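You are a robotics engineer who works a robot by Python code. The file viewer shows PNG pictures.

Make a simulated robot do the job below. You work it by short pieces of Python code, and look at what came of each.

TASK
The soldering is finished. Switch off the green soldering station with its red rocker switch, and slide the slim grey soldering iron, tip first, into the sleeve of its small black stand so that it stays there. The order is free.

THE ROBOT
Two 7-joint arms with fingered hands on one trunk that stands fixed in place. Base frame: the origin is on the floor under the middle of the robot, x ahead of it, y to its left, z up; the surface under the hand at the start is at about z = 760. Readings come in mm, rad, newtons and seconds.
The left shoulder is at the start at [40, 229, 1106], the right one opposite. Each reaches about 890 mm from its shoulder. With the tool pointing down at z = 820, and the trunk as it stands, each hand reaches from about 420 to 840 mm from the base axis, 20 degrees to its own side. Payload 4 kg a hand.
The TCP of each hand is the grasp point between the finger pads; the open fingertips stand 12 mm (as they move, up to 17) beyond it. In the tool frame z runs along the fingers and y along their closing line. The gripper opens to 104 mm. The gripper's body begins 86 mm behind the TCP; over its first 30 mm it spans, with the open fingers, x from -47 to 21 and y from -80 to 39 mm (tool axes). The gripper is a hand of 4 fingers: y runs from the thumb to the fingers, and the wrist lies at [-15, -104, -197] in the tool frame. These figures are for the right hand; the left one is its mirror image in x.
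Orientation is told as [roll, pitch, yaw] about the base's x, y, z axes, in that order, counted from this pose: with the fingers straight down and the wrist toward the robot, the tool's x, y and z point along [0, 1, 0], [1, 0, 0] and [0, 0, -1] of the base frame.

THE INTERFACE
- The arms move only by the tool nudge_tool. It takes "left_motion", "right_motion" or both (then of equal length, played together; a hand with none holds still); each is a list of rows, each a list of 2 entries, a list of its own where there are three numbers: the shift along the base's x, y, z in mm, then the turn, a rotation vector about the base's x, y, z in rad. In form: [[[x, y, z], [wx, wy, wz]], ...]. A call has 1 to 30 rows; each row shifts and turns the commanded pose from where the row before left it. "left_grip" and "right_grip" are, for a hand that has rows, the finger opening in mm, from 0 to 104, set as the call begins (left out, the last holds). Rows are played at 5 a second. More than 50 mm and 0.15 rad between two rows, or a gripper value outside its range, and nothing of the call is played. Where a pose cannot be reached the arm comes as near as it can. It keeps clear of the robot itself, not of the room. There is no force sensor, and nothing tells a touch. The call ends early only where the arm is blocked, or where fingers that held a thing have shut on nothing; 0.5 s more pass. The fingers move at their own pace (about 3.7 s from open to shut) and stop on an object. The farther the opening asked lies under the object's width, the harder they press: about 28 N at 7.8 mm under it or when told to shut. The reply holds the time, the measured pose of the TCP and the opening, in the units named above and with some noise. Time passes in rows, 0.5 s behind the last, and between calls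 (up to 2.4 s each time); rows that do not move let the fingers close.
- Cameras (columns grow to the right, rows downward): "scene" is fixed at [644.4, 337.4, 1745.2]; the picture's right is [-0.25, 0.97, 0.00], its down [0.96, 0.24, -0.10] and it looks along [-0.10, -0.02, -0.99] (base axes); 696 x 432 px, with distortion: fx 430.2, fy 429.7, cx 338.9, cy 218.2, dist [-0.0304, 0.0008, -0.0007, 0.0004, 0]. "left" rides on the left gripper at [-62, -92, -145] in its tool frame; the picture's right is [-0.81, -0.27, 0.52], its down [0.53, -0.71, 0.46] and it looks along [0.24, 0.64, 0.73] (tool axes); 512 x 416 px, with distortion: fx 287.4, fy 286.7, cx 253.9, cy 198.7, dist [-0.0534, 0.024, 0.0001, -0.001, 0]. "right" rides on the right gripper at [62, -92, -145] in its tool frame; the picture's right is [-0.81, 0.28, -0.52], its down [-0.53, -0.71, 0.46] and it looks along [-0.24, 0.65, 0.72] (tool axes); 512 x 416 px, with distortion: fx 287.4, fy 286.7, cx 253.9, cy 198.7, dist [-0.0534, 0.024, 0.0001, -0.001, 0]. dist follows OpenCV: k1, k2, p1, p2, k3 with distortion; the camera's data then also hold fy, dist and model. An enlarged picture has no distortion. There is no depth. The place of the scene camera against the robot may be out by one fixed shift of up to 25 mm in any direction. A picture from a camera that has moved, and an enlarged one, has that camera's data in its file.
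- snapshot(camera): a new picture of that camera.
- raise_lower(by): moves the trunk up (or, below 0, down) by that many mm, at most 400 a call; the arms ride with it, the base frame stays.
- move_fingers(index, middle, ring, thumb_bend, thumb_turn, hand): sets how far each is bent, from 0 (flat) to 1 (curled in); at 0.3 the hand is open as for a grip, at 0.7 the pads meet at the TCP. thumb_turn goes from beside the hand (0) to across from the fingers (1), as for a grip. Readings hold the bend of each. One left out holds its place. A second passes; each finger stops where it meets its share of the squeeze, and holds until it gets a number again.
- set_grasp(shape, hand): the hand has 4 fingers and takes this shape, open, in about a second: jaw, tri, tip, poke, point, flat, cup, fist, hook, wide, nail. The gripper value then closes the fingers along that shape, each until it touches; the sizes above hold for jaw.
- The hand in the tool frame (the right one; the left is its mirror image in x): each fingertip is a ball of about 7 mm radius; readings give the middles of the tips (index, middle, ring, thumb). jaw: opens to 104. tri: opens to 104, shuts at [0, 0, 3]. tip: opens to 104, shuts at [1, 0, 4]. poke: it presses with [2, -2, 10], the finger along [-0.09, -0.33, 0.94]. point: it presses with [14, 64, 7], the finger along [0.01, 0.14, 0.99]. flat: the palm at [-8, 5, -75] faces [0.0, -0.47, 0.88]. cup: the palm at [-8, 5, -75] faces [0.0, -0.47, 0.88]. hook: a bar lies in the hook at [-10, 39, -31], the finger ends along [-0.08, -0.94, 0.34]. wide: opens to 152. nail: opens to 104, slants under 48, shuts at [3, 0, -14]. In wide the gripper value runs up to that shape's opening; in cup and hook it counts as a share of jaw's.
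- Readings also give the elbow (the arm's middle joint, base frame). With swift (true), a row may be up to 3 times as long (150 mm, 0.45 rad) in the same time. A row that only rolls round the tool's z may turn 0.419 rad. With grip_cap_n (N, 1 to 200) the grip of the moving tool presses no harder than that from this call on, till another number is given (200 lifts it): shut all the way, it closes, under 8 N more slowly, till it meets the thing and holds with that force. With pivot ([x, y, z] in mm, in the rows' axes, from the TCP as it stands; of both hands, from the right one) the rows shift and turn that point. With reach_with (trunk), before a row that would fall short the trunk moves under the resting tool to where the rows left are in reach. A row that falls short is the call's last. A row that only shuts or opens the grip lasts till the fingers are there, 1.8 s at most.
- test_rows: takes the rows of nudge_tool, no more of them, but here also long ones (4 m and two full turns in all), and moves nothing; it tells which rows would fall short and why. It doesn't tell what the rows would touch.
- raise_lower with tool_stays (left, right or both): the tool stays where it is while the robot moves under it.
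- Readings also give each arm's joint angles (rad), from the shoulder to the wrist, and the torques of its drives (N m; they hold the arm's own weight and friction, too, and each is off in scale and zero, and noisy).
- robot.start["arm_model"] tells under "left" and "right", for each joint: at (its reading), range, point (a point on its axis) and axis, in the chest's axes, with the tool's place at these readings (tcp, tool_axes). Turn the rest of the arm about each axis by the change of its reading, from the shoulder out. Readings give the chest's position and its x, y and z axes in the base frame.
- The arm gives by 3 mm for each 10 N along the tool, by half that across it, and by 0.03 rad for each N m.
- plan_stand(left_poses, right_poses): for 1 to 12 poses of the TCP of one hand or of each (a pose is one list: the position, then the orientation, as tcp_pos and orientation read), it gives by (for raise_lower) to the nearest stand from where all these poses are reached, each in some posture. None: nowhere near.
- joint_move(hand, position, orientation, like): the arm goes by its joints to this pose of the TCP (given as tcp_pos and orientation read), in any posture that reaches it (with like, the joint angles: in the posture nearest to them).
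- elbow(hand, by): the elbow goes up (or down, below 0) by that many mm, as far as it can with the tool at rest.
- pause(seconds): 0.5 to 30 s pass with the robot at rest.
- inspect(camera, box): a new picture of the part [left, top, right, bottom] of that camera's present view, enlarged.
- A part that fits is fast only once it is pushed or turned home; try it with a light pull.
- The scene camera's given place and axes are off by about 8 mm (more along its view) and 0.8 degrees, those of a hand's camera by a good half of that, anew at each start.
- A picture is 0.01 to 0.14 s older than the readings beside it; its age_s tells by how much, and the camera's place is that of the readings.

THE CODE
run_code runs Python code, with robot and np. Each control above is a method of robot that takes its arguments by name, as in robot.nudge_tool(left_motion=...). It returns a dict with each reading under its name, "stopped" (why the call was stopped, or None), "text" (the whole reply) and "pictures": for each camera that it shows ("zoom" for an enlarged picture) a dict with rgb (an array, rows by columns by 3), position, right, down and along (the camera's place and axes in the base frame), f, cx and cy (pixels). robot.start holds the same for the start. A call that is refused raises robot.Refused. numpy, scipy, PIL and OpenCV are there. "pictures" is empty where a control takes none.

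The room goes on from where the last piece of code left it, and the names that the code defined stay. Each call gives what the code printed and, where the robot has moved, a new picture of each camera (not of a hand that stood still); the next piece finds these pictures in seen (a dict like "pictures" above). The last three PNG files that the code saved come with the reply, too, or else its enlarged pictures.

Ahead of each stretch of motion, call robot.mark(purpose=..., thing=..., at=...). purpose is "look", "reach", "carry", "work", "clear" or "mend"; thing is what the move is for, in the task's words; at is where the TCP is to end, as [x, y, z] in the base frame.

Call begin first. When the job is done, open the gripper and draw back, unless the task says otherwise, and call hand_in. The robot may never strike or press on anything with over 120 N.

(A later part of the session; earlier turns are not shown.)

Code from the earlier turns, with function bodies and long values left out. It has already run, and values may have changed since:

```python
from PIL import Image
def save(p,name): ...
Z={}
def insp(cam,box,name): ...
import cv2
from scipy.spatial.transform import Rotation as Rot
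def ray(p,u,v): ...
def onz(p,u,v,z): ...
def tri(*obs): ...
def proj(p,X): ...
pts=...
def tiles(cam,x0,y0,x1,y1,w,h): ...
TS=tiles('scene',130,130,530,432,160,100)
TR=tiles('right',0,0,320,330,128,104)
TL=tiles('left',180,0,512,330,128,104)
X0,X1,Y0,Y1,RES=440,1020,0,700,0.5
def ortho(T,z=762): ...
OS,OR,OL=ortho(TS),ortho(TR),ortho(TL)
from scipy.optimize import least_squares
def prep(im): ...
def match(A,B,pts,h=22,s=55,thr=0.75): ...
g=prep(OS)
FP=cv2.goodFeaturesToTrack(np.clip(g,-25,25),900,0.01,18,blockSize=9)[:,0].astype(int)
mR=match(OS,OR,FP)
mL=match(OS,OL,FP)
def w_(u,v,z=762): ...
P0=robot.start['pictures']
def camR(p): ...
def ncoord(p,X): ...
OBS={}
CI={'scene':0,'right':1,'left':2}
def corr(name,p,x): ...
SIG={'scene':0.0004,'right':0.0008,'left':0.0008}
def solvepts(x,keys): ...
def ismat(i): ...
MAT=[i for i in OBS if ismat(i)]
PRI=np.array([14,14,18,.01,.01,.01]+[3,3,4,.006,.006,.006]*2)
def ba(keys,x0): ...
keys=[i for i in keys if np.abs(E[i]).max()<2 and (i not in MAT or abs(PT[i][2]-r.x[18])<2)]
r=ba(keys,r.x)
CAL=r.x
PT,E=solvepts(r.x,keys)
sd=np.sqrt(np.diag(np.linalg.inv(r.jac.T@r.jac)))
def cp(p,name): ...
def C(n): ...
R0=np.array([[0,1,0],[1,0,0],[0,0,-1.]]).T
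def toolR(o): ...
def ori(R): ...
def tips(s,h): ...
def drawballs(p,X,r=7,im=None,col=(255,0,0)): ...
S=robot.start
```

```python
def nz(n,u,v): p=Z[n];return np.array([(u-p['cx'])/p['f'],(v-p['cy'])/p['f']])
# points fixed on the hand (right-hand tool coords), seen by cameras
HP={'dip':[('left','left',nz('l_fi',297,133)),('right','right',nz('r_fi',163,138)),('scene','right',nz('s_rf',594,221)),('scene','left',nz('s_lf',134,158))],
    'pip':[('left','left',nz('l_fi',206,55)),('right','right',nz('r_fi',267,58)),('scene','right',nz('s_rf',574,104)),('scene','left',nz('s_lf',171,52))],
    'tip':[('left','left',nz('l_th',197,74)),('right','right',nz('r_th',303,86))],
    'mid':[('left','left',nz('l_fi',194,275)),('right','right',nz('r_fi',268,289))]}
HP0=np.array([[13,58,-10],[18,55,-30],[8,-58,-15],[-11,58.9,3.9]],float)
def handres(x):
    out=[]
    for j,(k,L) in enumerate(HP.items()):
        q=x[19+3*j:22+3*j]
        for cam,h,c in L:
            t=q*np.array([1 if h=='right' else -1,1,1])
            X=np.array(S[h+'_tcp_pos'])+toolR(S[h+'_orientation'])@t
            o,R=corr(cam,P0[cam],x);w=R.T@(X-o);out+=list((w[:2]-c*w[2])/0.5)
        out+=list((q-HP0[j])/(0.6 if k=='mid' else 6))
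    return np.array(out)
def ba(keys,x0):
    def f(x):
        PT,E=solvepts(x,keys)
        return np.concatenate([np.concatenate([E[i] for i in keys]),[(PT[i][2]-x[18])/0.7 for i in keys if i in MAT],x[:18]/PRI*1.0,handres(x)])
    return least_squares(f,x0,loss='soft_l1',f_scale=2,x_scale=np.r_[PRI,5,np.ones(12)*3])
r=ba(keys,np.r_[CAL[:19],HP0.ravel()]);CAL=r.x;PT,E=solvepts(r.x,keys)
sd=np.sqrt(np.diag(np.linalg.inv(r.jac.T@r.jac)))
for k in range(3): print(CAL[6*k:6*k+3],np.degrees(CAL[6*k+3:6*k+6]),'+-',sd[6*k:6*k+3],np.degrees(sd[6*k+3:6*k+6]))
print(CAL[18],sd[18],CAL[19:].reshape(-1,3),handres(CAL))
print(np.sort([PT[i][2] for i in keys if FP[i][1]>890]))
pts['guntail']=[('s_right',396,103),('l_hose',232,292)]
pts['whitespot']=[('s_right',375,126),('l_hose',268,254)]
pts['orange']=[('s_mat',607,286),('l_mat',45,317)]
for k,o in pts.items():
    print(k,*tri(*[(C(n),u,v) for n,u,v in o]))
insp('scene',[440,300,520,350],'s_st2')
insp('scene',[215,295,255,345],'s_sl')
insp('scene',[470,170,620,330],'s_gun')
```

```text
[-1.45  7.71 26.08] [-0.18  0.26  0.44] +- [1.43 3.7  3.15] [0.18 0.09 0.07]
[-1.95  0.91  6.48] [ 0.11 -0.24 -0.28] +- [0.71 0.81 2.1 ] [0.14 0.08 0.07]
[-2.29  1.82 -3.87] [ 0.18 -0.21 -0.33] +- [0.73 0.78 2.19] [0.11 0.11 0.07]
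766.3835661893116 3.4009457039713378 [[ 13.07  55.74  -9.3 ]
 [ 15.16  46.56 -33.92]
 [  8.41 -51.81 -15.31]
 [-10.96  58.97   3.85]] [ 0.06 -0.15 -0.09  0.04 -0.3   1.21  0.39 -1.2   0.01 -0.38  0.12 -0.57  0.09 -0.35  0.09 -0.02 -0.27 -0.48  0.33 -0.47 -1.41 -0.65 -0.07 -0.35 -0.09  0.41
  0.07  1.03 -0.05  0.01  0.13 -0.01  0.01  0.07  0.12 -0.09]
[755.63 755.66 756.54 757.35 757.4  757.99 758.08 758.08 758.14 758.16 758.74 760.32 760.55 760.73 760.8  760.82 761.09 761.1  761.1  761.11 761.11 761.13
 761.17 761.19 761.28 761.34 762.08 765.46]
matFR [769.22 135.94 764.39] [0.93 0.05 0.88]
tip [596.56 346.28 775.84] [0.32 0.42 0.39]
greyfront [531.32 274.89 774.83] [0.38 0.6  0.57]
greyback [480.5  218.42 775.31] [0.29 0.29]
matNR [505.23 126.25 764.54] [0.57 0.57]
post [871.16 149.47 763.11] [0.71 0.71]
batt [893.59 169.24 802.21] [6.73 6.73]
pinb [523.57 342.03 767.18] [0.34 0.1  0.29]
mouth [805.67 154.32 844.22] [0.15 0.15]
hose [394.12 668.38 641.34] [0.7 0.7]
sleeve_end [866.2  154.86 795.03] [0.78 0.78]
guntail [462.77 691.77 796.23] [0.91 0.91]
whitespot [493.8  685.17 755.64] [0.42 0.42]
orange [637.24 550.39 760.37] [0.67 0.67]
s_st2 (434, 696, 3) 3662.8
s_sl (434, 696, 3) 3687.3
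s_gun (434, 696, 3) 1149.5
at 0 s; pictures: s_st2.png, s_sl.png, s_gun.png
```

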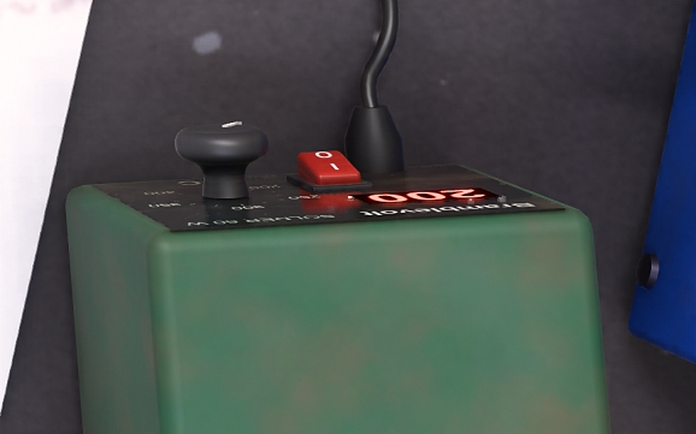

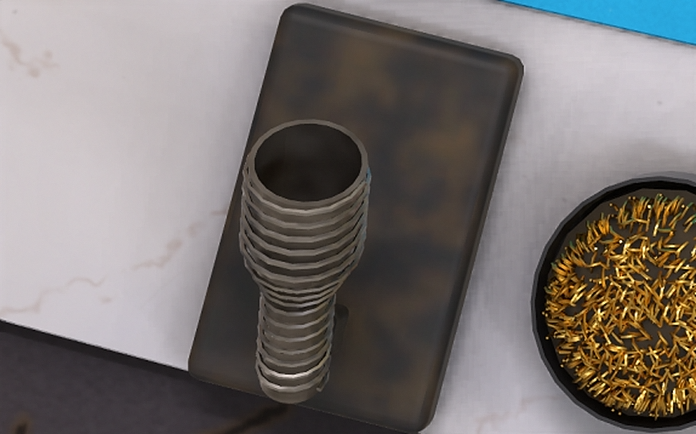

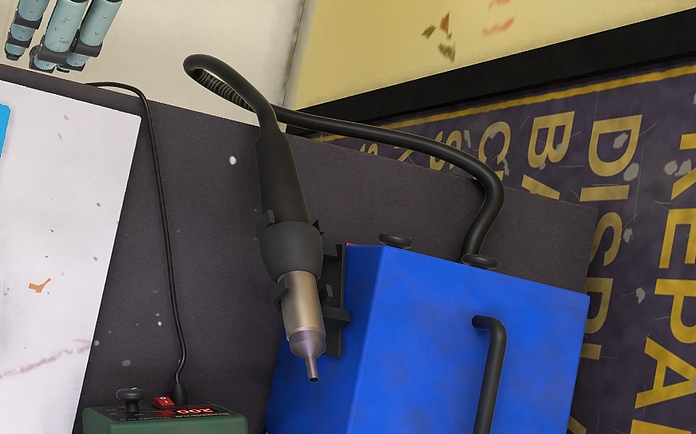

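```python
p=C('s_st2')
def onplane(p,u,v,X,n):
    o,d=ray(p,u,v);return o+d*((X-o)@n)/(d@n)
for zb in (760,764):
    a=onz(p,96,184,zb);b=onz(p,458,163,zb)
    t=(b-a)/np.linalg.norm(b-a);n=np.array([t[1],-t[0],0]);print(a,b,np.linalg.norm(b-a),np.degrees(np.arctan2(n[1],n[0])))
    for nm,(u,v) in dict(tl=(171,231),tr=(568,208),bez_bl=(287,178),bez_tl=(313,194),bez_tr=(372,190),knob=(224,194),plug=(376,174)).items():
        print(nm,onplane(p,u,v,a,n))
    for off in (6,8,10): print('O',off,onplane(p,323,155,a-n*off,n))
print(onplane(C('s_gun'),314,378,np.array([0,700,0]),np.array([0,1,0])),onplane(C('s_gun'),260,235,np.array([0,675,0]),np.array([0,1,0])))
# cord
print([onz(C('s_gun'),u,v,759) for u,v in [(183,365),(176,320),(160,200),(145,100)]])
AM=robot.start['arm_model']
def fk(q,h,st):
    m=AM[h];R=np.eye(3);t=np.zeros(3);P=[]
    for j in range(7):
        pt=np.array(m['point'][j]);ax=np.array(m['axis'][j]);P.append(R@pt+t)
        Rj=Rot.from_rotvec(ax/np.linalg.norm(ax)*(q[j]-m['at'][j])).as_matrix()
        t=R@(pt-Rj@pt)+t;R=R@Rj
    Cc=np.array(st['chest axes']).T;c=np.array(st['chest position'])
    return c+Cc@(R@np.array(m['tcp'])+t),Cc@R@np.array(m['tool_axes']).T,c+np.array(P)@Cc.T
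print(fk(S['left_joint angles'],'left',S))
```

```text
[721.5  612.08 760.  ] [694.12 701.53 760.  ] 93.54599926963986 17.016331392185354
tl [722.21 609.75 836.38]
tr [694.62 699.91 836.49]
bez_bl [707.81 656.78 768.15]
bez_tl [708.43 654.76 795.2 ]
bez_tr [704.05 669.08 794.34]
knob [714.23 635.83 787.38]
plug [701.33 677.98 770.  ]
O 6 [699.72 662.74 773.28]
O 8 [699.02 658.19 786.49]
O 10 [698.32 653.64 799.7 ]
[721.2  610.93 764.  ] [693.93 700.01 764.  ] 93.1556052869796 17.016331392185318
tl [721.91 608.61 840.06]
tr [694.43 698.4  840.17]
bez_bl [707.57 655.45 772.12]
bez_tl [708.19 653.43 799.06]
bez_tr [703.82 667.7  798.2 ]
knob [713.96 634.59 791.27]
plug [701.11 676.56 773.96]
O 6 [699.5  661.33 777.39]
O 8 [698.8  656.78 790.6 ]
O 10 [698.1  652.23 803.81]
[653.79 700.   941.77] [561.83 675.   868.88]
[array([670.14, 678.36, 759.  ]), array([635.65, 665.17, 759.  ]), array([541.88, 631.67, 759.  ]), array([462.62, 601.88, 759.  ])]
(array([416.44, 456.52, 977.58]), array([[-0.  ,  1.  ,  0.01],
       [ 1.  ,  0.  ,  0.  ],
       [ 0.  ,  0.01, -1.  ]]), array([[  40.75,  156.89, 1105.26],
       [  40.78,  227.79, 1105.26],
       [  42.44,  322.01, 1062.78],
       [  72.27,  548.05,  978.3 ],
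       [ 158.16,  541.28, 1039.1 ],
       [ 309.57,  470.35, 1173.63],
       [ 343.13,  470.67, 1130.11]]))
at 0 s; pictures: none, as the robot has not moved
```

```python
robot.mark(purpose='reach',thing='red rocker switch of the green soldering station',at=[660,600,800])
st=robot.set_grasp(shape='point',hand='left')
print(st['text'])
```

```text
clock: 1.6
left_tcp_pos: [429.8, 458.5, 971.9]
left_orientation: [0.003, 0.003, 0.006]
left_gripper_width: 0.0
left_shape: point
left_bend: [0.26, 0.98, 0.98, 0.97, 0.61]
left_fingertips: [[-14.2, 62.4, 0.5], [9.6, -7.4, -54.6], [24.4, -10.0, -60.1], [-18.9, 33.5, -27.2]]
left_joint angles: [0.033, 1.148, 0.517, 2.149, 1.199, -1.637, 0.339]
left_joint torques: [7.34, 13.82, 6.25, 0.65, -0.22, 0.69, -0.09]
left_elbow: [73.1, 549.9, 981.0]
right_tcp_pos: [444.9, 89.0, 1038.7]
right_orientation: [-0.003, 0.0, -0.001]
right_gripper_width: 103.6
right_shape: jaw
right_bend: [0.3, 0.3, 0.3, 0.3, 0.97]
right_fingertips: [[5.8, 57.7, 2.3], [-10.6, 58.8, 3.9], [-28.5, 59.8, -0.9], [0.3, -59.2, 2.0]]
right_joint angles: [1.976, 0.126, -1.536, 1.892, -1.81, 1.653, -1.389]
right_joint torques: [16.07, 2.32, 8.41, -5.18, -0.56, 0.25, -0.05]
right_elbow: [356.9, -240.9, 1241.8]
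trunk travel left (down, up): [-312.0, 195.0]
chest position: [15.6, -1.0, 1104.9]
chest axes: [[0.9999, -0.0002, -0.0134], [0.0002, 1.0, 0.0], [0.0134, 0.0, 0.9999]]
at 2 s; pictures: scene, left
```

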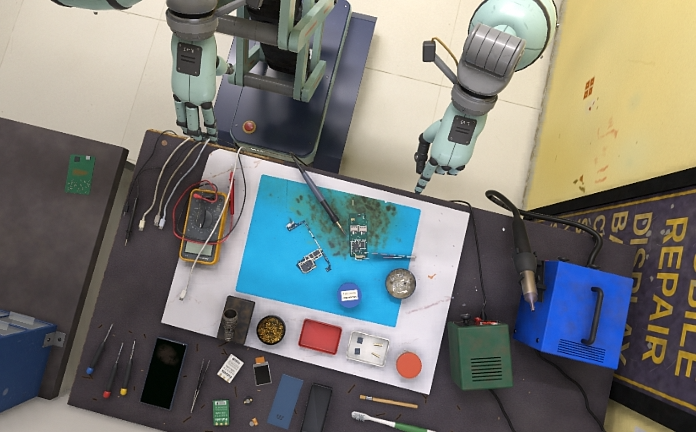

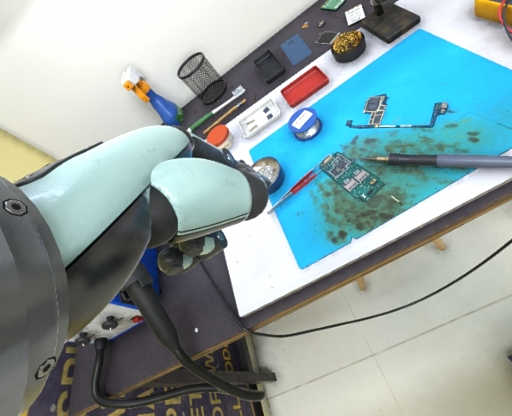

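```python
st=robot.move_fingers(index=0.06,hand='left')
print(st['left_bend'],st['left_fingertips'],st['left_tcp_pos'],st['left_orientation'])
insp('scene',[385,115,505,215],'s_lh2')
insp('left',[140,70,320,240],'l_fi2')
Image.fromarray(drawballs(C('s_lh2'),tips(st,'left'))).save('a.png')
Image.fromarray(drawballs(C('l_fi2'),tips(st,'left'))).save('b.png')
```

```text
[0.07, 1.0, 1.0, 0.99, 0.87] [[-10.1, 88.1, -15.2], [10.8, -7.7, -57.0], [25.7, -9.8, -63.6], [-18.5, 31.3, -25.8]] [427.0, 458.5, 972.0] [0.003, 0.003, 0.006]
s_lh2 (434, 696, 3) 1854.5
l_fi2 (416, 512, 3) 692.0
at 4 s; pictures: scene, left, l_fi2.png, a.png, b.png
```

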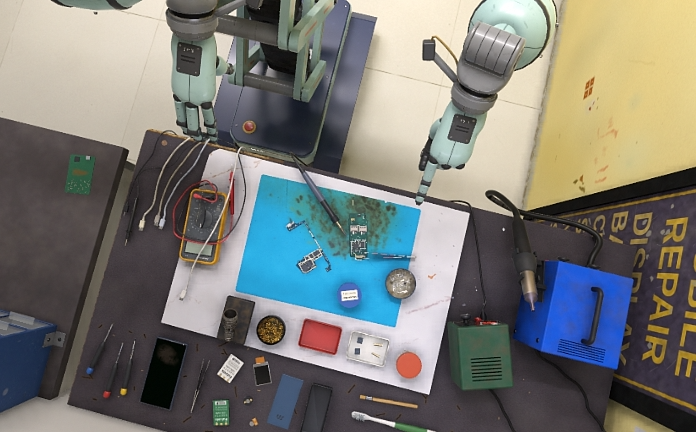

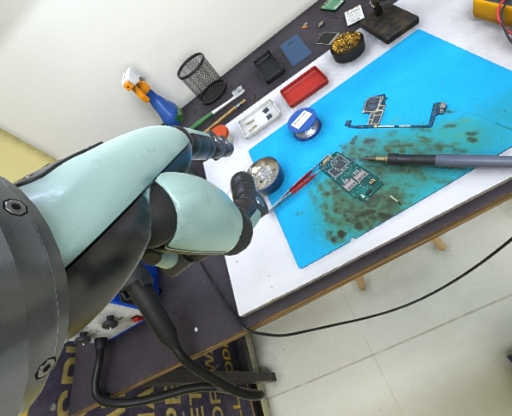

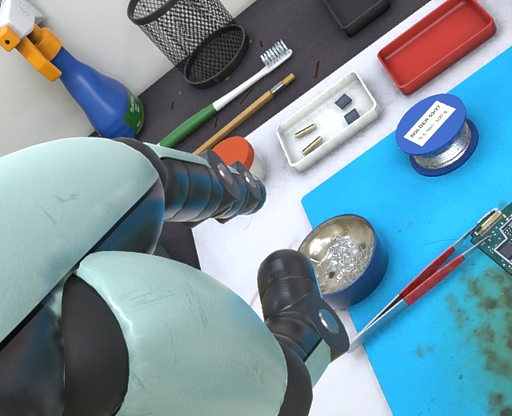

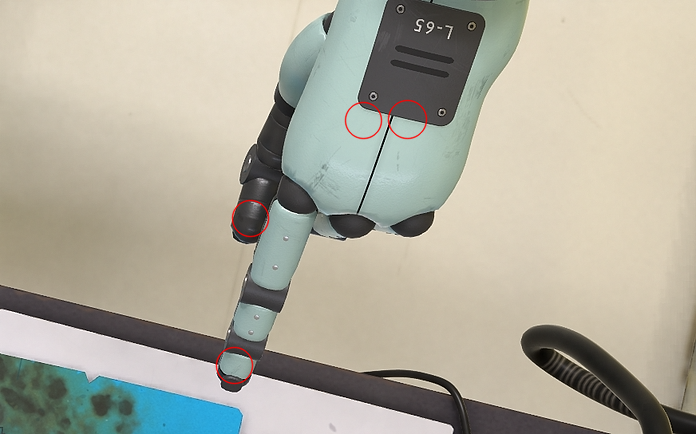

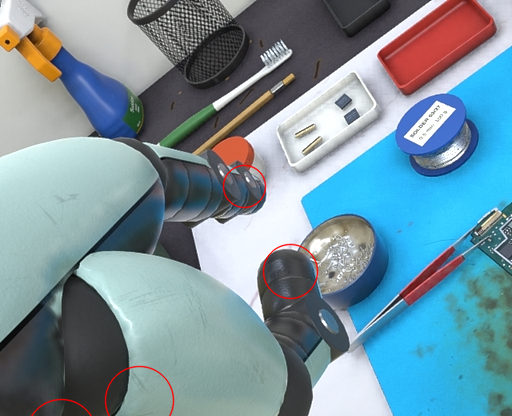

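```python
def linefrom(pa,a1,a2,pb,b1,b2):
    o,d1=ray(pb,*b1);_,d2=ray(pb,*b2);n=np.cross(d1,d2)
    return onplane(pa,*a1,o,n),onplane(pa,*a2,o,n)
G1,G2=linefrom(C('s_gun'),(270,130),(314,378),C('l_hose'),(226,283),(165,180));print(G1,G2)
def rows_between(p0,Ra,p1,Rb,step=30,ang=0.1,n=None,ease=True):
    rv=Rot.from_matrix(Rb@Ra.T).as_rotvec();dp=np.array(p1)-np.array(p0)
    if n is None: n=int(max(2,np.ceil(np.linalg.norm(dp)/step),np.ceil(np.linalg.norm(rv)/ang)))
    w=np.ones(n)
    if ease and n>=5: w[0]=w[-1]=0.5
    w/=w.sum()
    return [[(dp*k).tolist(),(rv*k).tolist()] for k in w]
TIP=np.array([-10.1,88.1,-15.2])
cmdP=np.array([428.8,458.5,971.5]);cmdR=toolR([0.003,0.002,0.005])
NRM=np.array([np.cos(np.radians(17)),np.sin(np.radians(17)),0])
SW=np.array([699,659,783.])
Rs=toolR([0,-np.radians(3),np.radians(34)])
def segd(X,a,b):
    t=np.clip((X-a)@(b-a)/((b-a)@(b-a)),0,1);return np.linalg.norm(X-a-t*(b-a))
Pc=SW-NRM*10-Rs@TIP
for q in [(47,20,-75),(47,-20,-100),(47,-60,-120),(55,-70,-160),(65,-104,-197),(35,20,-15),(-22,12,-10)]:
    X=Pc+Rs@np.array(q);print(q,X,segd(X,G1,G2))
tip1=SW-np.array([np.cos(.6),np.sin(.6),0])*70+[0,0,35]
P1=tip1-Rs@TIP
rows=rows_between(cmdP,cmdR,P1,Rs,step=25,ang=0.08)
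print(P1,Pc,len(rows))
print(robot.test_rows(left_motion=rows+[[(Pc-P1+NRM*10).tolist(),[0,0,0]]])['text'])
```

```text
[469.69 694.69 796.61] [653.89 708.21 924.19]
(47, 20, -75) [598.53 663.64 839.15] 54.60678463477611
(47, -20, -100) [564.33 640.57 862.03] 60.95369315024979
(47, -60, -120) [530.35 617.64 879.91] 89.45161750261535
(55, -70, -160) [515.86 617.52 919.33] 111.98159146064943
(65, -104, -197) [480.51 605.74 954.5 ] 155.7532688145287
(35, 20, -15) [607.85 655.44 779.24] 103.45194780798805
(-22, 12, -10) [633.31 603.87 773.82] 148.73063384479488
[563.3  579.1  798.21] [611.51 615.7  763.21] 11
every row is in reach
left fingertips at the last pose, as now bent (base frame): [[697.0, 659.0, 784.0], [605.0, 621.0, 821.0], [594.0, 632.0, 827.0], [654.0, 620.0, 792.0]]
at 4 s; pictures: scene
```

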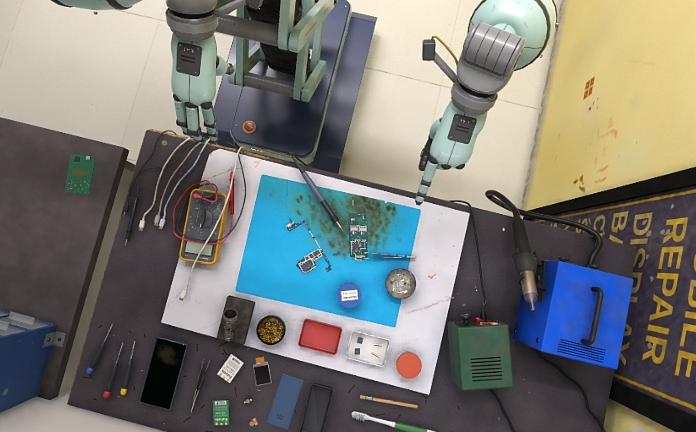

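```python
def go(P,R,grip=None,rows=None,**kw):
    global cmdP,cmdR,st
    k={a:kw.pop(a) for a in ('step','ang','n','ease') if a in kw}
    if rows is None: rows=rows_between(cmdP,cmdR,P,R,**k)
    if grip is not None: kw['left_grip']=grip
    st=robot.nudge_tool(left_motion=rows,**kw)
    cmdP=np.array(P,float);cmdR=np.array(R)
    print('stopped',st['stopped'],'cmd',cmdP,np.round(ori(cmdR),3).tolist())
    for k in('left_tcp_pos','left_orientation','left_gripper_width','left_bend','left_fingertips','left_joint angles','left_joint torques','left_elbow','chest position'): print(k,st[k])
    return st
robot.mark(purpose='reach',thing='red rocker switch of the green soldering station',at=P1.tolist())
go(P1,Rs,step=25,ang=0.08)
print(proj(cp(st['pictures']['left'],'left'),SW) if 'left' in st['pictures'] else st['pictures'].keys())
```

```text
stopped None cmd [563.3  579.1  798.21] [0.0, -0.052, 0.593]
left_tcp_pos [562.0, 578.8, 798.5]
left_orientation [0.005, -0.05, 0.589]
left_gripper_width 46.7
left_bend [0.04, 1.0, 1.0, 0.99, 0.87]
left_fingertips [[-12.0, 91.2, -18.9], [10.8, -7.7, -57.0], [25.7, -9.8, -63.6], [-18.5, 31.3, -25.8]]
left_joint angles [0.347, 0.951, -0.066, 1.55, 0.559, -1.264, 0.618]
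left_joint torques [11.58, 14.14, 6.46, 4.56, -0.48, 0.77, -0.03]
left_elbow [135.2, 510.7, 927.9]
chest position [15.7, -1.0, 1104.9]
dict_keys([])
at 6 s; pictures: scene, left
```

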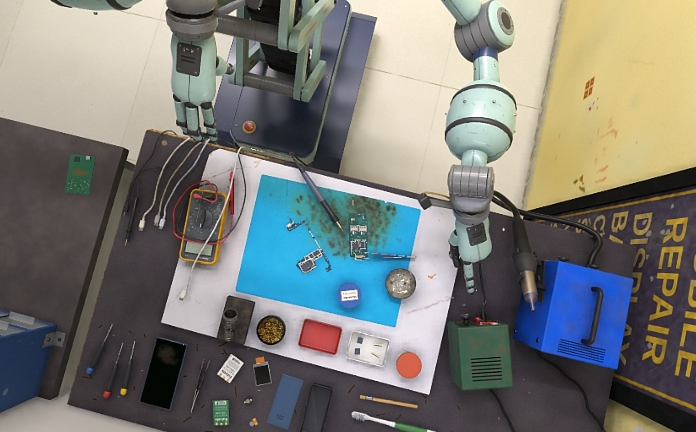

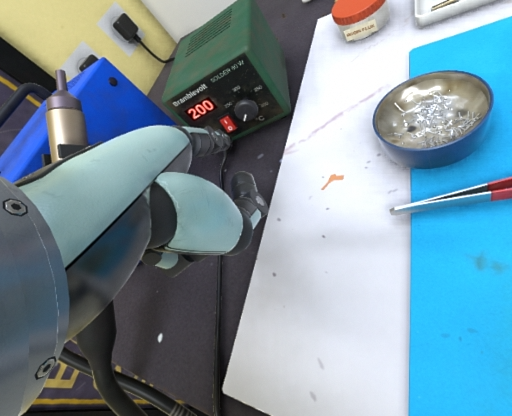

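```python
S1=st;L1=seen['left']
insp('left',[190,90,270,160],'l_sw1')
insp('scene',[450,270,510,335],'s_sw1')
insp('left',[140,100,420,410],'l_tab1')
print(L1['position'],Z['l_sw1']['position'],Z['l_tab1']['position'])
```

```text
l_sw1 (416, 512, 3) 1681.0
s_sw1 (434, 696, 3) 2836.8
l_tab1 (416, 512, 3) 374.4
[514.7 469.3 938.8] [514.7 469.3 938.8] [514.7 469.3 938.8]
at 6 s; pictures: l_sw1.png, s_sw1.png, l_tab1.png
```

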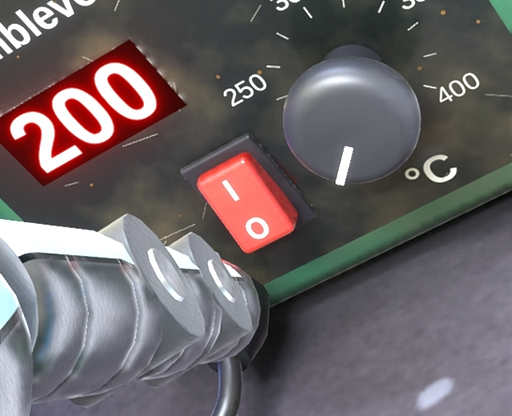

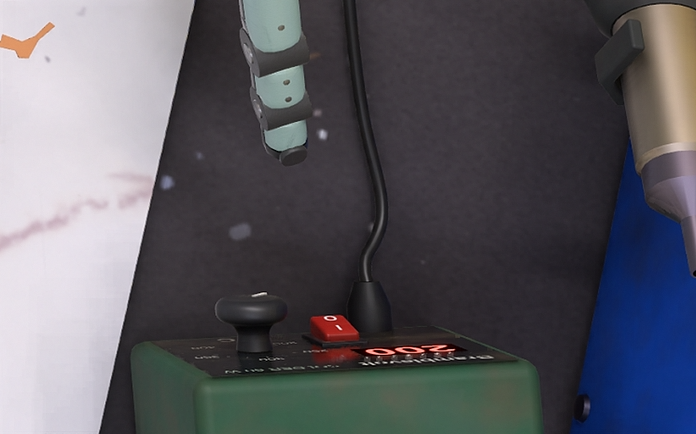

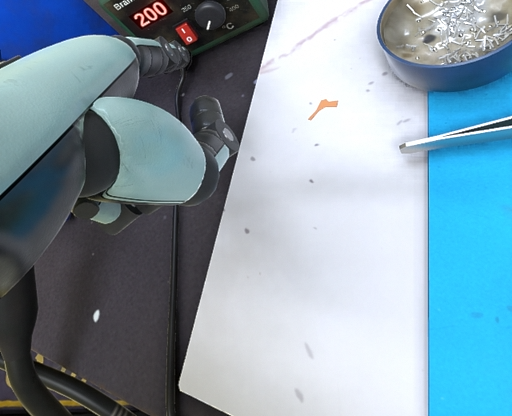

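```python
def oS(u,v): return ('scene',P0['scene'],ncoord(P0['scene'],w_(u,v)))
def oL(u,v): return ('left',P0['left'],ncoord(P0['left'],w_(u,v)))
def zS(n,u,v): return ('scene',P0['scene'],nz(n,u,v))
def zL(P,n,u,v): return ('left',P,nz(n,u,v))
ex={'a':[oS(1167,213),zL(L1,'l_tab1',247,231)],'b':[oS(1100,276),oL(1090,301),zL(L1,'l_tab1',311,181)],
'c':[oS(1080,79),oL(1074,109),zL(L1,'l_tab1',299,395)],'d':[oS(1373,81),zL(P0['left'],'l_hose',268,254),zL(L1,'l_tab1',96,316)],
'e':[oS(1115,356),oL(1104,375),zL(L1,'l_tab1',309,120)],'f':[zS('s_sw1',240,231),zL(L1,'l_sw1',435,393)],
'O':[zS('s_sw',237,185),zL(L1,'l_sw1',257,228)],'I':[zS('s_sw',256,205),zL(L1,'l_sw1',231,191)],
'z1':[zS('s_sw',339,257),zL(L1,'l_sw1',126,93)],'z2':[zS('s_sw',400,253),zL(L1,'l_sw1',85,117)]}
OBS.update(ex);keys2=keys+list(ex)
VIEWS=[P0['right'],P0['left'],L1]
def corr(name,p,x):
    k=CI[name];R=camR(p);o=np.array(p['position'])+R@x[6*k:6*k+3];R=R@Rot.from_rotvec(x[6*k+3:6*k+6]).as_matrix()
    if name!='scene':
        for j,v in enumerate(VIEWS):
            if len(x)>=37+6*j and np.abs(v['position']-p['position']).max()<0.01:
                e=x[31+6*j:37+6*j];o=o+e[:3];R=Rot.from_rotvec(e[3:]).as_matrix()@R
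    return o,R
def handres(x):
    out=[]
    for j,(k,L) in enumerate(HP.items()):
        q=x[19+3*j:22+3*j]
        for cam,h,c in L:
            t=q*np.array([1 if h=='right' else -1,1,1])
            X=np.array(S[h+'_tcp_pos'])+toolR(S[h+'_orientation'])@t
            e=x[31:37] if h=='right' else x[37:43]
            X=P0[h]['position']+e[:3]+Rot.from_rotvec(e[3:]).apply(X-P0[h]['position'])
            o,R=corr(cam,P0[cam],x);w=R.T@(X-o);out+=list((w[:2]-c*w[2])/0.5)
        out+=list((q-HP0[j])/(0.6 if k=='mid' else 6))
    return np.array(out)
VP=np.array([1,1,1,.0025,.0025,.0025])
def ba(keys):
    global CAL,PT,E
    n=len(VIEWS);x0=np.r_[CAL,np.zeros(31+6*n-len(CAL))]
    def f(x):
        PT,E=solvepts(x,keys)
        return np.concatenate([np.concatenate([E[i] for i in keys]),[(PT[i][2]-x[18])/0.7 for i in keys if i in MAT],x[:18]/PRI,handres(x),x[31:]/np.tile(VP,n)])
    r=least_squares(f,x0,loss='soft_l1',f_scale=2,x_scale=np.r_[PRI,5,np.ones(12)*3,np.tile(VP,n)],max_nfev=15)
    CAL=r.x;PT,E=solvepts(CAL,keys);sd=np.sqrt(np.diag(np.linalg.inv(r.jac.T@r.jac)))
    for k in range(3): print(CAL[6*k:6*k+3],np.degrees(CAL[6*k+3:6*k+6]),'+-',sd[6*k:6*k+3],np.degrees(sd[6*k+3:6*k+6]))
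    print('mat',CAL[18],sd[18]);print(CAL[31:].reshape(-1,6)/VP)
ba(keys2)
for k in ex: print(k,PT[k],E[k])
T=tips(S1,'left');print(T)
print('nail by scene',onz(C('s_sw1'),294,164,T[0][2]-2),'ball',onz(C('s_sw1'),286,143,T[0][2]))
Image.fromarray(drawballs(C('s_sw1'),T)).save('a.png');Image.fromarray(drawballs(C('l_sw1'),T)).save('b.png')
```

```text
[-0.13  4.6  28.46] [-0.22  0.21  0.35] +- [1.53 3.12 2.68] [0.17 0.09 0.14]
[-2.17  0.69  5.41] [ 0.06 -0.26 -0.32] +- [0.79 0.86 1.82] [0.17 0.15 0.16]
[-2.33  1.21 -5.32] [ 0.04 -0.1  -0.29] +- [0.76 0.84 1.81] [0.16 0.15 0.15]
mat 768.7946366133215 2.309120084343495
[[-0.11  0.05  0.24 -0.06  0.13  0.37]
 [-0.51 -0.08 -0.26  0.03 -0.73  0.66]
 [ 0.61  0.02  0.07 -0.64  0.17 -0.72]]
a [555.85 579.89 766.08] [-0.26  0.09 -0.09  0.04]
b [585.86 546.72 767.69] [-0.6  -0.94  0.23  1.94  0.01 -1.08]
c [491.21 538.12 766.41] [-0.37  0.93  0.73 -0.25 -0.55  0.38]
d [491.37 682.72 758.97] [ 0.19 -0.1  -1.41 -0.48  0.68  0.58]
e [624.8  554.31 766.57] [ 0.03  0.01 -0.04 -0.43 -0.08  0.27]
f [676.32 631.39 759.29] [-0.88  0.21 -0.44  0.19]
O [695.48 656.73 788.32] [-0.29  0.05 -0.24  0.12]
I [697.28 657.35 796.11] [-0.46  0.12 -0.38  0.2 ]
z1 [700.03 662.95 819.13] [ 0.9  -0.43  0.83 -0.43]
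z2 [697.34 671.39 819.15] [ 0.96 -0.49  0.9  -0.49]
[[643.67 618.82 821.87]
 [547.39 581.69 855.1 ]
 [537.11 592.7  861.66]
 [597.27 579.96 825.74]]
nail by scene [650.   625.12 819.87] ball [644.27 620.69 821.87]
at 6 s; pictures: a.png, b.png
```

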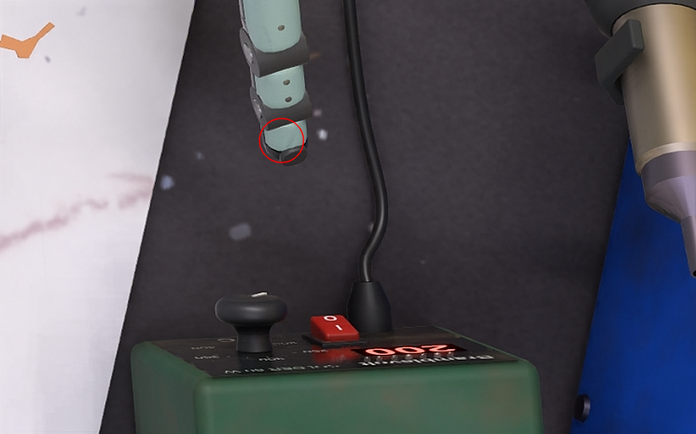

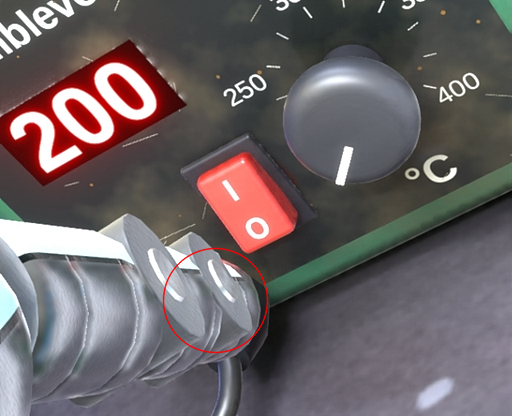

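```python
P2=cmdP+np.array([45.5,32.0,-33.2])-NRM*12
robot.mark(purpose='reach',thing='red rocker switch of the green soldering station',at=P2.tolist())
go(P2,Rs,n=5)
S2=st;T=tips(st,'left');print(T)
insp('left',[190,105,260,170],'l_sw2')
insp('scene',[458,295,503,330],'s_sw2')
Image.fromarray(drawballs(C('s_sw2'),T)).save('a.png')
```

```text
stopped None cmd [597.32 607.59 765.01] [0.0, -0.052, 0.593]
left_tcp_pos [595.1, 606.9, 765.6]
left_orientation [0.005, -0.05, 0.589]
left_gripper_width 46.7
left_bend [0.04, 1.0, 1.0, 0.99, 0.87]
left_fingertips [[-12.0, 91.2, -18.9], [10.8, -7.7, -57.0], [25.7, -9.8, -63.6], [-18.5, 31.3, -25.8]]
left_joint angles [0.49, 0.878, -0.145, 1.285, 0.532, -1.131, 0.499]
left_joint torques [13.27, 12.57, 6.09, 4.76, -0.35, 0.82, -0.01]
left_elbow [171.8, 492.6, 922.8]
chest position [15.9, -1.1, 1104.9]
[[676.77 646.92 788.97]
 [580.49 609.79 822.2 ]
 [570.21 620.8  828.76]
 [630.37 608.06 792.84]]
l_sw2 (416, 512, 3) 1816.1
s_sw2 (434, 696, 3) 5253.8
at 8 s; pictures: scene, left, l_sw2.png, s_sw2.png, a.png
```

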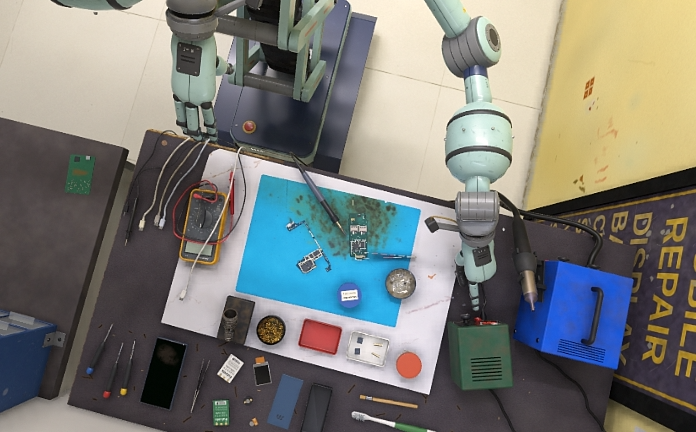

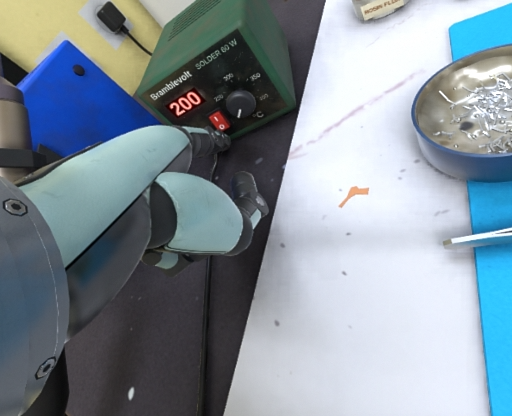

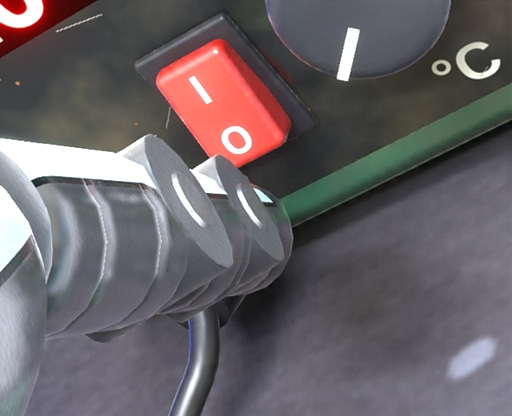

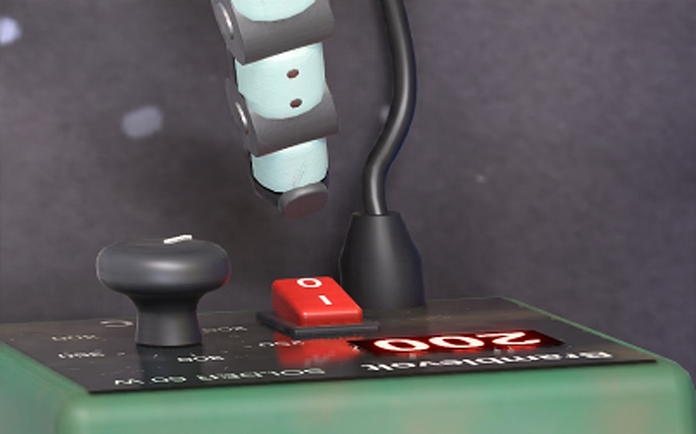

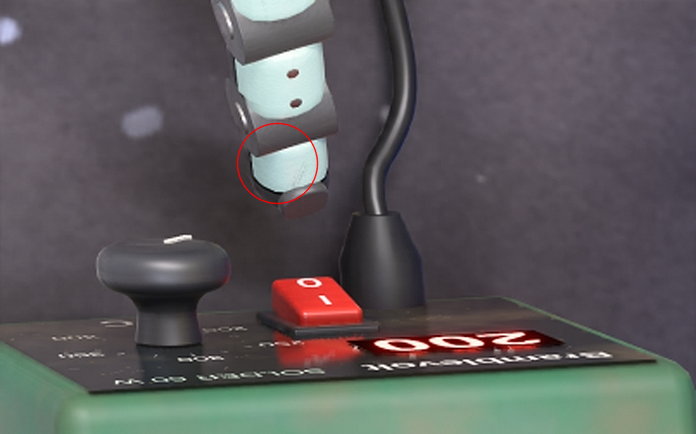

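```python
L2=seen['left'] if 'left' in seen else None
P3=cmdP+NRM*14.7+[0,0,-0.5]
robot.mark(purpose='work',thing='red rocker switch of the green soldering station',at=P3.tolist())
d=P3-cmdP
go(P3,Rs,rows=[[(d*k).tolist(),[0,0,0]] for k in (0.3,0.3,0.18,0.12,0.1)])
insp('left',[160,85,260,170],'l_sw3')
insp('scene',[458,295,503,330],'s_sw3')
```

```text
stopped None cmd [611.38 611.89 764.51] [0.0, -0.052, 0.593]
left_tcp_pos [608.6, 611.9, 763.7]
left_orientation [0.005, -0.053, 0.588]
left_gripper_width 46.0
left_bend [0.04, 1.0, 1.0, 0.99, 0.87]
left_fingertips [[-11.0, 91.5, -17.9], [10.8, -7.7, -57.0], [25.7, -9.8, -63.6], [-18.5, 31.3, -25.8]]
left_joint angles [0.553, 0.853, -0.169, 1.206, 0.524, -1.108, 0.464]
left_joint torques [14.96, 12.37, 5.69, 4.59, -0.45, 1.15, 0.01]
left_elbow [184.3, 484.4, 924.8]
chest position [15.9, -1.0, 1104.9]
l_sw3 (416, 512, 3) 1381.2
s_sw3 (434, 696, 3) 5253.8
at 9 s; pictures: scene, left, l_sw3.png, s_sw3.png
```

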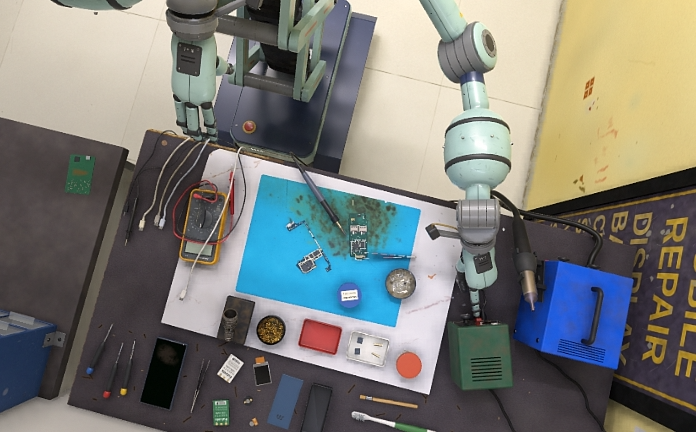

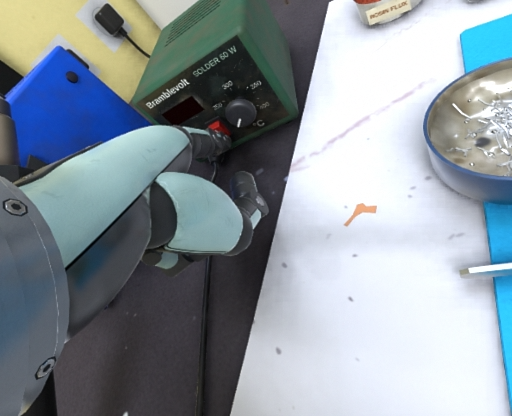

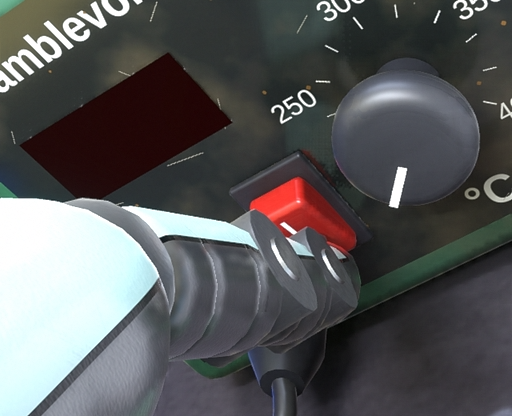

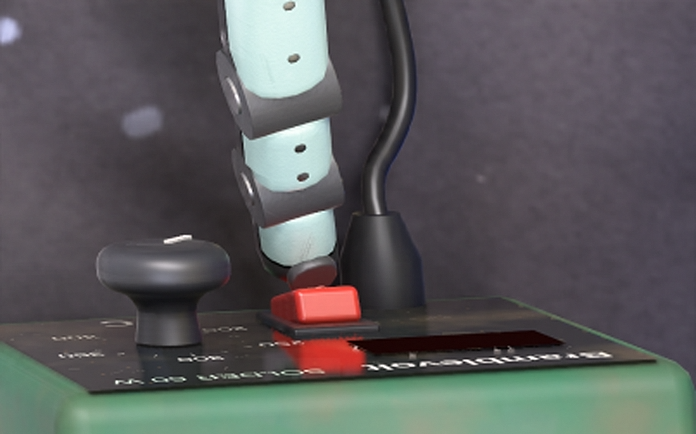

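```python
for k in('tip','greyfront','greyback','mouth','sleeve_end','matNR','matFR'):
    print(k,*tri(*[(C(n),u,v) for n,u,v in pts[k]]))
A=tri(*[(C(n),u,v) for n,u,v in pts['tip']])[0];B=tri(*[(C(n),u,v) for n,u,v in pts['greyback']])[0]
U=(A-B)/np.linalg.norm(A-B);V=np.cross([0,0,1],U);print(U,np.degrees(np.arctan2(U[1],U[0])))
insp('scene',[280,148,350,235],'s_iron2')
p=C('s_iron2');ss=np.arange(-10,230,0.2);tt=np.arange(-25,25,0.2)
G=A-ss[None,:,None]*U+tt[:,None,None]*V
uv=proj(p,G.reshape(-1,3)).reshape(len(tt),len(ss),2).astype(np.float32)
im=cv2.remap(np.asarray(p['rgb']).astype(np.uint8),uv[...,0],uv[...,1],cv2.INTER_CUBIC)
for s in range(0,230,10): cv2.line(im,(int((s+10)*5),0),(int((s+10)*5),20 if s%50 else 40),(255,0,0),1)
Image.fromarray(im).save('a.png')
insp('right',[205,85,250,125],'r_sl')
insp('scene',[218,303,246,345],'s_sl2')
```

```text
tip [593.94 346.06 778.2 ] [0.32 0.42 0.39]
greyfront [529.12 274.92 777.28] [0.38 0.59 0.56]
greyback [478.63 218.65 777.74] [0.3 0.3]
mouth [802.37 155.27 846.15] [0.15 0.15]
sleeve_end [862.76 155.84 796.88] [0.8 0.8]
matNR [503.38 126.9  766.95] [0.59 0.59]
matFR [766.18 136.88 766.54] [0.91 0.06 0.87]
[0.67 0.74 0.  ] 47.853640618144325
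s_iron2 (434, 696, 3) 2143.5
r_sl (416, 512, 3) 2926.6
s_sl2 (434, 696, 3) 4393.8
at 9 s; pictures: a.png, r_sl.png, s_sl2.png
```

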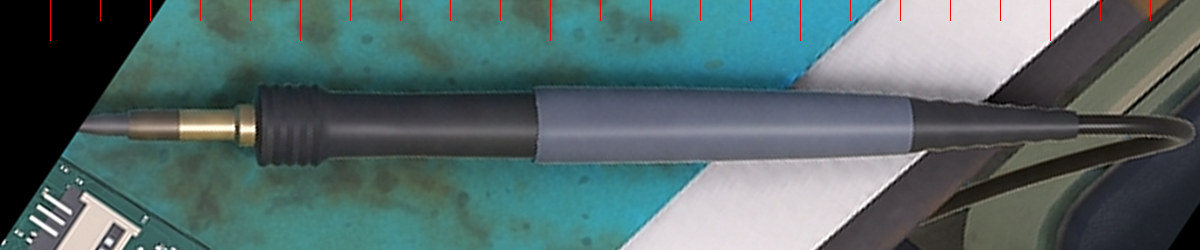

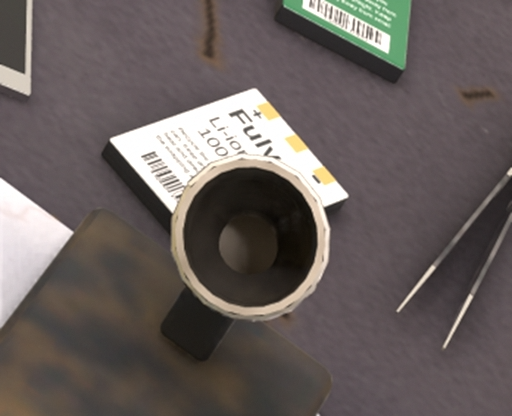

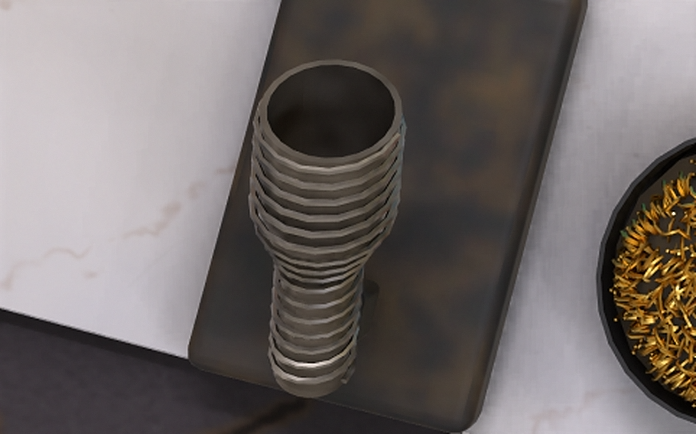

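```python
M=tri((C('s_sl2'),331,111),(C('r_sl'),250,237))[0];print('mouth',M)
E_=tri((C('s_sl2'),309,375),(C('r_sl'),248,243));print('end',E_)
D=E_[0]-M;print(np.linalg.norm(D),np.degrees(np.arctan2(-D[2],np.hypot(D[0],D[1]))),np.degrees(np.arctan2(D[1],D[0])))
def dirv(el,hd): el,hd=np.radians([el,hd]);return np.array([np.cos(el)*np.cos(hd),np.cos(el)*np.sin(hd),-np.sin(el)])
D=dirv(38,0.5)
def handR(d,a,rho):
    a=np.radians(a);y=np.cross(d,[0,0,1]);y/=np.linalg.norm(y);dn=np.cross(d,y)
    x=d*np.sin(a)-dn*np.cos(a);z=d*np.cos(a)+dn*np.sin(a)
    return Rot.from_rotvec(-d*np.radians(rho)).as_matrix()@np.stack([x,y,z],1)
print(np.linalg.det(handR(U,65,0)),handR(U,65,0))
WR=np.array([15,-104,-197.]);CAM=np.array([-62,-92,-145.]);SH=np.array([40,229,1106.])
for a in (75,70,65,60):
  for rho in (55,65,75,85,95):
    R=handR(D,a,rho);P=M-D*62-R@[0,0,5]
    r=robot.plan_stand(left_poses=[list(P)+list(ori(R))])
    print(a,rho,'wrist',P+R@WR,round(np.linalg.norm(P+R@WR-SH)),'cam',P+R@CAM,r.get('by'),r['text'][:80].replace('\n',' '))
```

```text
mouth [802.83 155.23 844.29]
end (array([863.47, 155.3 , 797.49]), array([0.1, 0.1]))
76.59867600786673 37.66189635642934 0.06684643796890828
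0.9999999999999996 [[ 0.61  0.74  0.29]
 [ 0.67 -0.67  0.32]
 [ 0.43  0.   -0.91]]
75 55 wrist [740.08 377.35 928.54] 737 cam [673.91 312.42 942.08] None by: None
75 65 wrist [715.99 378.79 897.73] 723 cam [657.03 309.62 920.44] None by: None
75 75 wrist [692.15 373.41 867.15] 709 cam [640.72 302.09 899.48] None by: None
75 85 wrist [669.28 361.38 837.75] 697 cam [625.5  290.06 879.86] None by: None
75 95 wrist [648.09 343.07 810.42] 686 cam [611.81 273.9  862.16] -300.0 by: -300.0
70 55 wrist [725.12 373.91 937.3 ] 720 cam [662.22 304.87 944.65] None by: None
70 65 wrist [701.41 374.99 906.97] 706 cam [646.18 301.28 924.09] None by: None
70 75 wrist [677.98 369.37 876.92] 692 cam [630.8  293.21 904.31] None by: None
70 85 wrist [655.55 357.22 848.07] 680 cam [616.53 280.92 885.92] -300.0 by: -300.0
70 95 wrist [634.79 338.91 821.29] 669 cam [603.82 264.77 869.47] -300.0 by: -300.0
65 55 wrist [709.98 369.24 945.13] 703 cam [650.86 296.58 946.3 ] None by: None
65 65 wrist [686.79 369.85 915.45] 689 cam [635.76 292.12 926.93] None by: None
65 75 wrist [663.93 363.9  886.12] 675 cam [621.39 283.47 908.44] None by: None
65 85 wrist [642.08 351.59 858.02] 663 cam [608.19 270.88 891.4 ] -200.0 by: -200.0
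65 95 wrist [621.91 333.29 832.  ] 652 cam [596.55 254.74 876.33] -200.0 by: -200.0
60 55 wrist [694.78 363.39 951.97] 686 cam [639.93 287.6  947.01] None by: None
60 65 wrist [672.24 363.4  923.13] 672 cam [625.85 282.21 928.93] None by: None
60 75 wrist [650.08 357.04 894.69] 658 cam [612.58 272.92 911.84] -200.0 by: -200.0
60 85 wrist [628.97 344.53 867.53] 646 cam [600.52 260.02 896.26] -200.0 by: -200.0
60 95 wrist [609.55 326.23 842.47] 635 cam [590.05 243.89 882.68] -200.0 by: -200.0
at 9 s; pictures: scene
```

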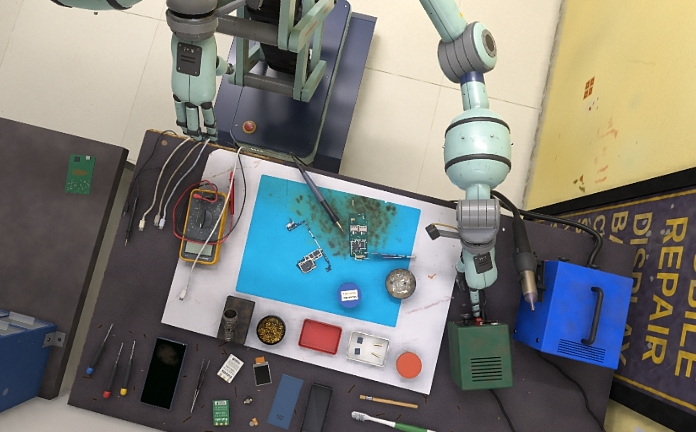

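```python
LO,HI=np.array(AM['left']['range']).T
for s_ in (S,S1,S2): print(fk(s_['left_joint angles'],'left',s_)[0]-s_['left_tcp_pos'])
for e in (0.035,0.2,0.4,0.6,0.8,1.0):
    q=np.array(S['left_joint angles']);q[3]=e;J=fk(q,'left',S)[2];print(e,np.linalg.norm(J[5]-J[1]))
def ik(P,R,q0,dz=0):
    s=dict(S);s['chest position']=np.array(S['chest position'])+[0,0,dz]
    def f(q):
        p,r,_=fk(q,'left',s);return np.r_[p+[10,2,-7]-P,200*Rot.from_matrix(r@R.T).as_rotvec(),0.5*(q-q0)]
    r=least_squares(f,np.clip(q0,LO+1e-3,HI-1e-3),bounds=(LO,HI));return r.x,np.linalg.norm(r.fun[:6]),fk(r.x,'left',s)[2]
U[2]=0;U/=np.linalg.norm(U)
aG=62;sG=145
Rg=handR(U,aG,9);Pg=A-U*sG-Rg@[-2,0,6]
D=dirv(37,0.2)
Ri=handR(D,aG,76);Pi=M+D*(75-sG)-Ri@[-2,0,6]
way=[(cmdP,cmdR,0),(Pg+[0,20,100],Rg,0),(Pg,Rg,0),(Pg+[0,0,80],Rg,0),(Pi-D*105,Ri,0),(Pi-D*105,Ri,-160),(Pi,Ri,-160)]
q=np.array(st['left_joint angles'])
for (p0,r0,z0),(p1,r1,z1) in zip(way,way[1:]):
    for t in np.linspace(0,1,7)[1:]:
        R=Rot.from_rotvec(t*Rot.from_matrix(r1@r0.T).as_rotvec()).as_matrix()@r0
        q,e,J=ik(p0+t*(p1-p0),R,q,z0+t*(z1-z0))
    print(p1,q,round(e,1),'elbow',J[3],'wrist',J[5])
print(robot.plan_stand(left_poses=[list(Pi+D*k)+list(ori(Ri)) for k in(-105,0,8)])['text'])
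rows=[]
for (p0,r0,z0),(p1,r1,z1) in zip(way[:4],way[1:5]): rows+=rows_between(p0,r0,p1,r1,n=4)
rows+=rows_between(Pi-D*105,Ri,Pi,Ri,n=7,ease=False)
print(robot.test_rows(left_motion=rows)['text'])
```

```text
[-12.46  -2.08   6.68]
[-9.98 -2.02  7.61]
[-9.33 -0.96  7.75]
0.035 661.1193702820115
0.2 662.9374288211843
0.4 659.107880111845
0.6 648.7055142101424
0.8 631.834899984723
1.0 608.6657289737275
[495.21 258.43 884.36] [ 0.41  1.   -0.41  2.38  0.65 -1.26  0.07] 0.0 elbow [145.06 511.01 936.19] wrist [ 334.44  285.73 1054.01]
[495.21 238.43 784.36] [ 0.22  0.9  -0.51  2.28  0.37 -1.08  0.08] 0.0 elbow [117.16 487.49 889.86] wrist [334.44 265.73 954.01]
[495.21 238.43 864.36] [ 0.4   0.93 -0.46  2.37  0.55 -1.28  0.08] 0.0 elbow [150.64 494.87 914.8 ] wrist [ 334.44  265.73 1034.01]
[663.12 160.79 951.44] [ 0.63  0.39 -0.12  1.37  1.84 -0.96 -0.7 ] 0.0 elbow [252.45 356.73 863.93] wrist [554.44 359.56 960.34]
[663.12 160.79 951.44] [ 0.89  0.49 -0.19  1.47  1.73 -0.95 -0.3 ] 0.0 elbow [298.42 383.62 774.94] wrist [554.42 359.55 960.36]
[746.98 161.09 888.25] [ 1.03  0.33 -0.18  0.96  1.81 -1.04 -0.71] 0.0 elbow [337.06 334.11 801.79] wrist [638.29 359.86 897.15]
by: -200.0
every row is in reach
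left fingertips at the last pose, as now bent (base frame): [[786.0, 149.0, 973.0], [735.0, 216.0, 906.0], [743.0, 228.0, 899.0], [743.0, 167.0, 933.0]]
at 9 s; pictures: scene
```

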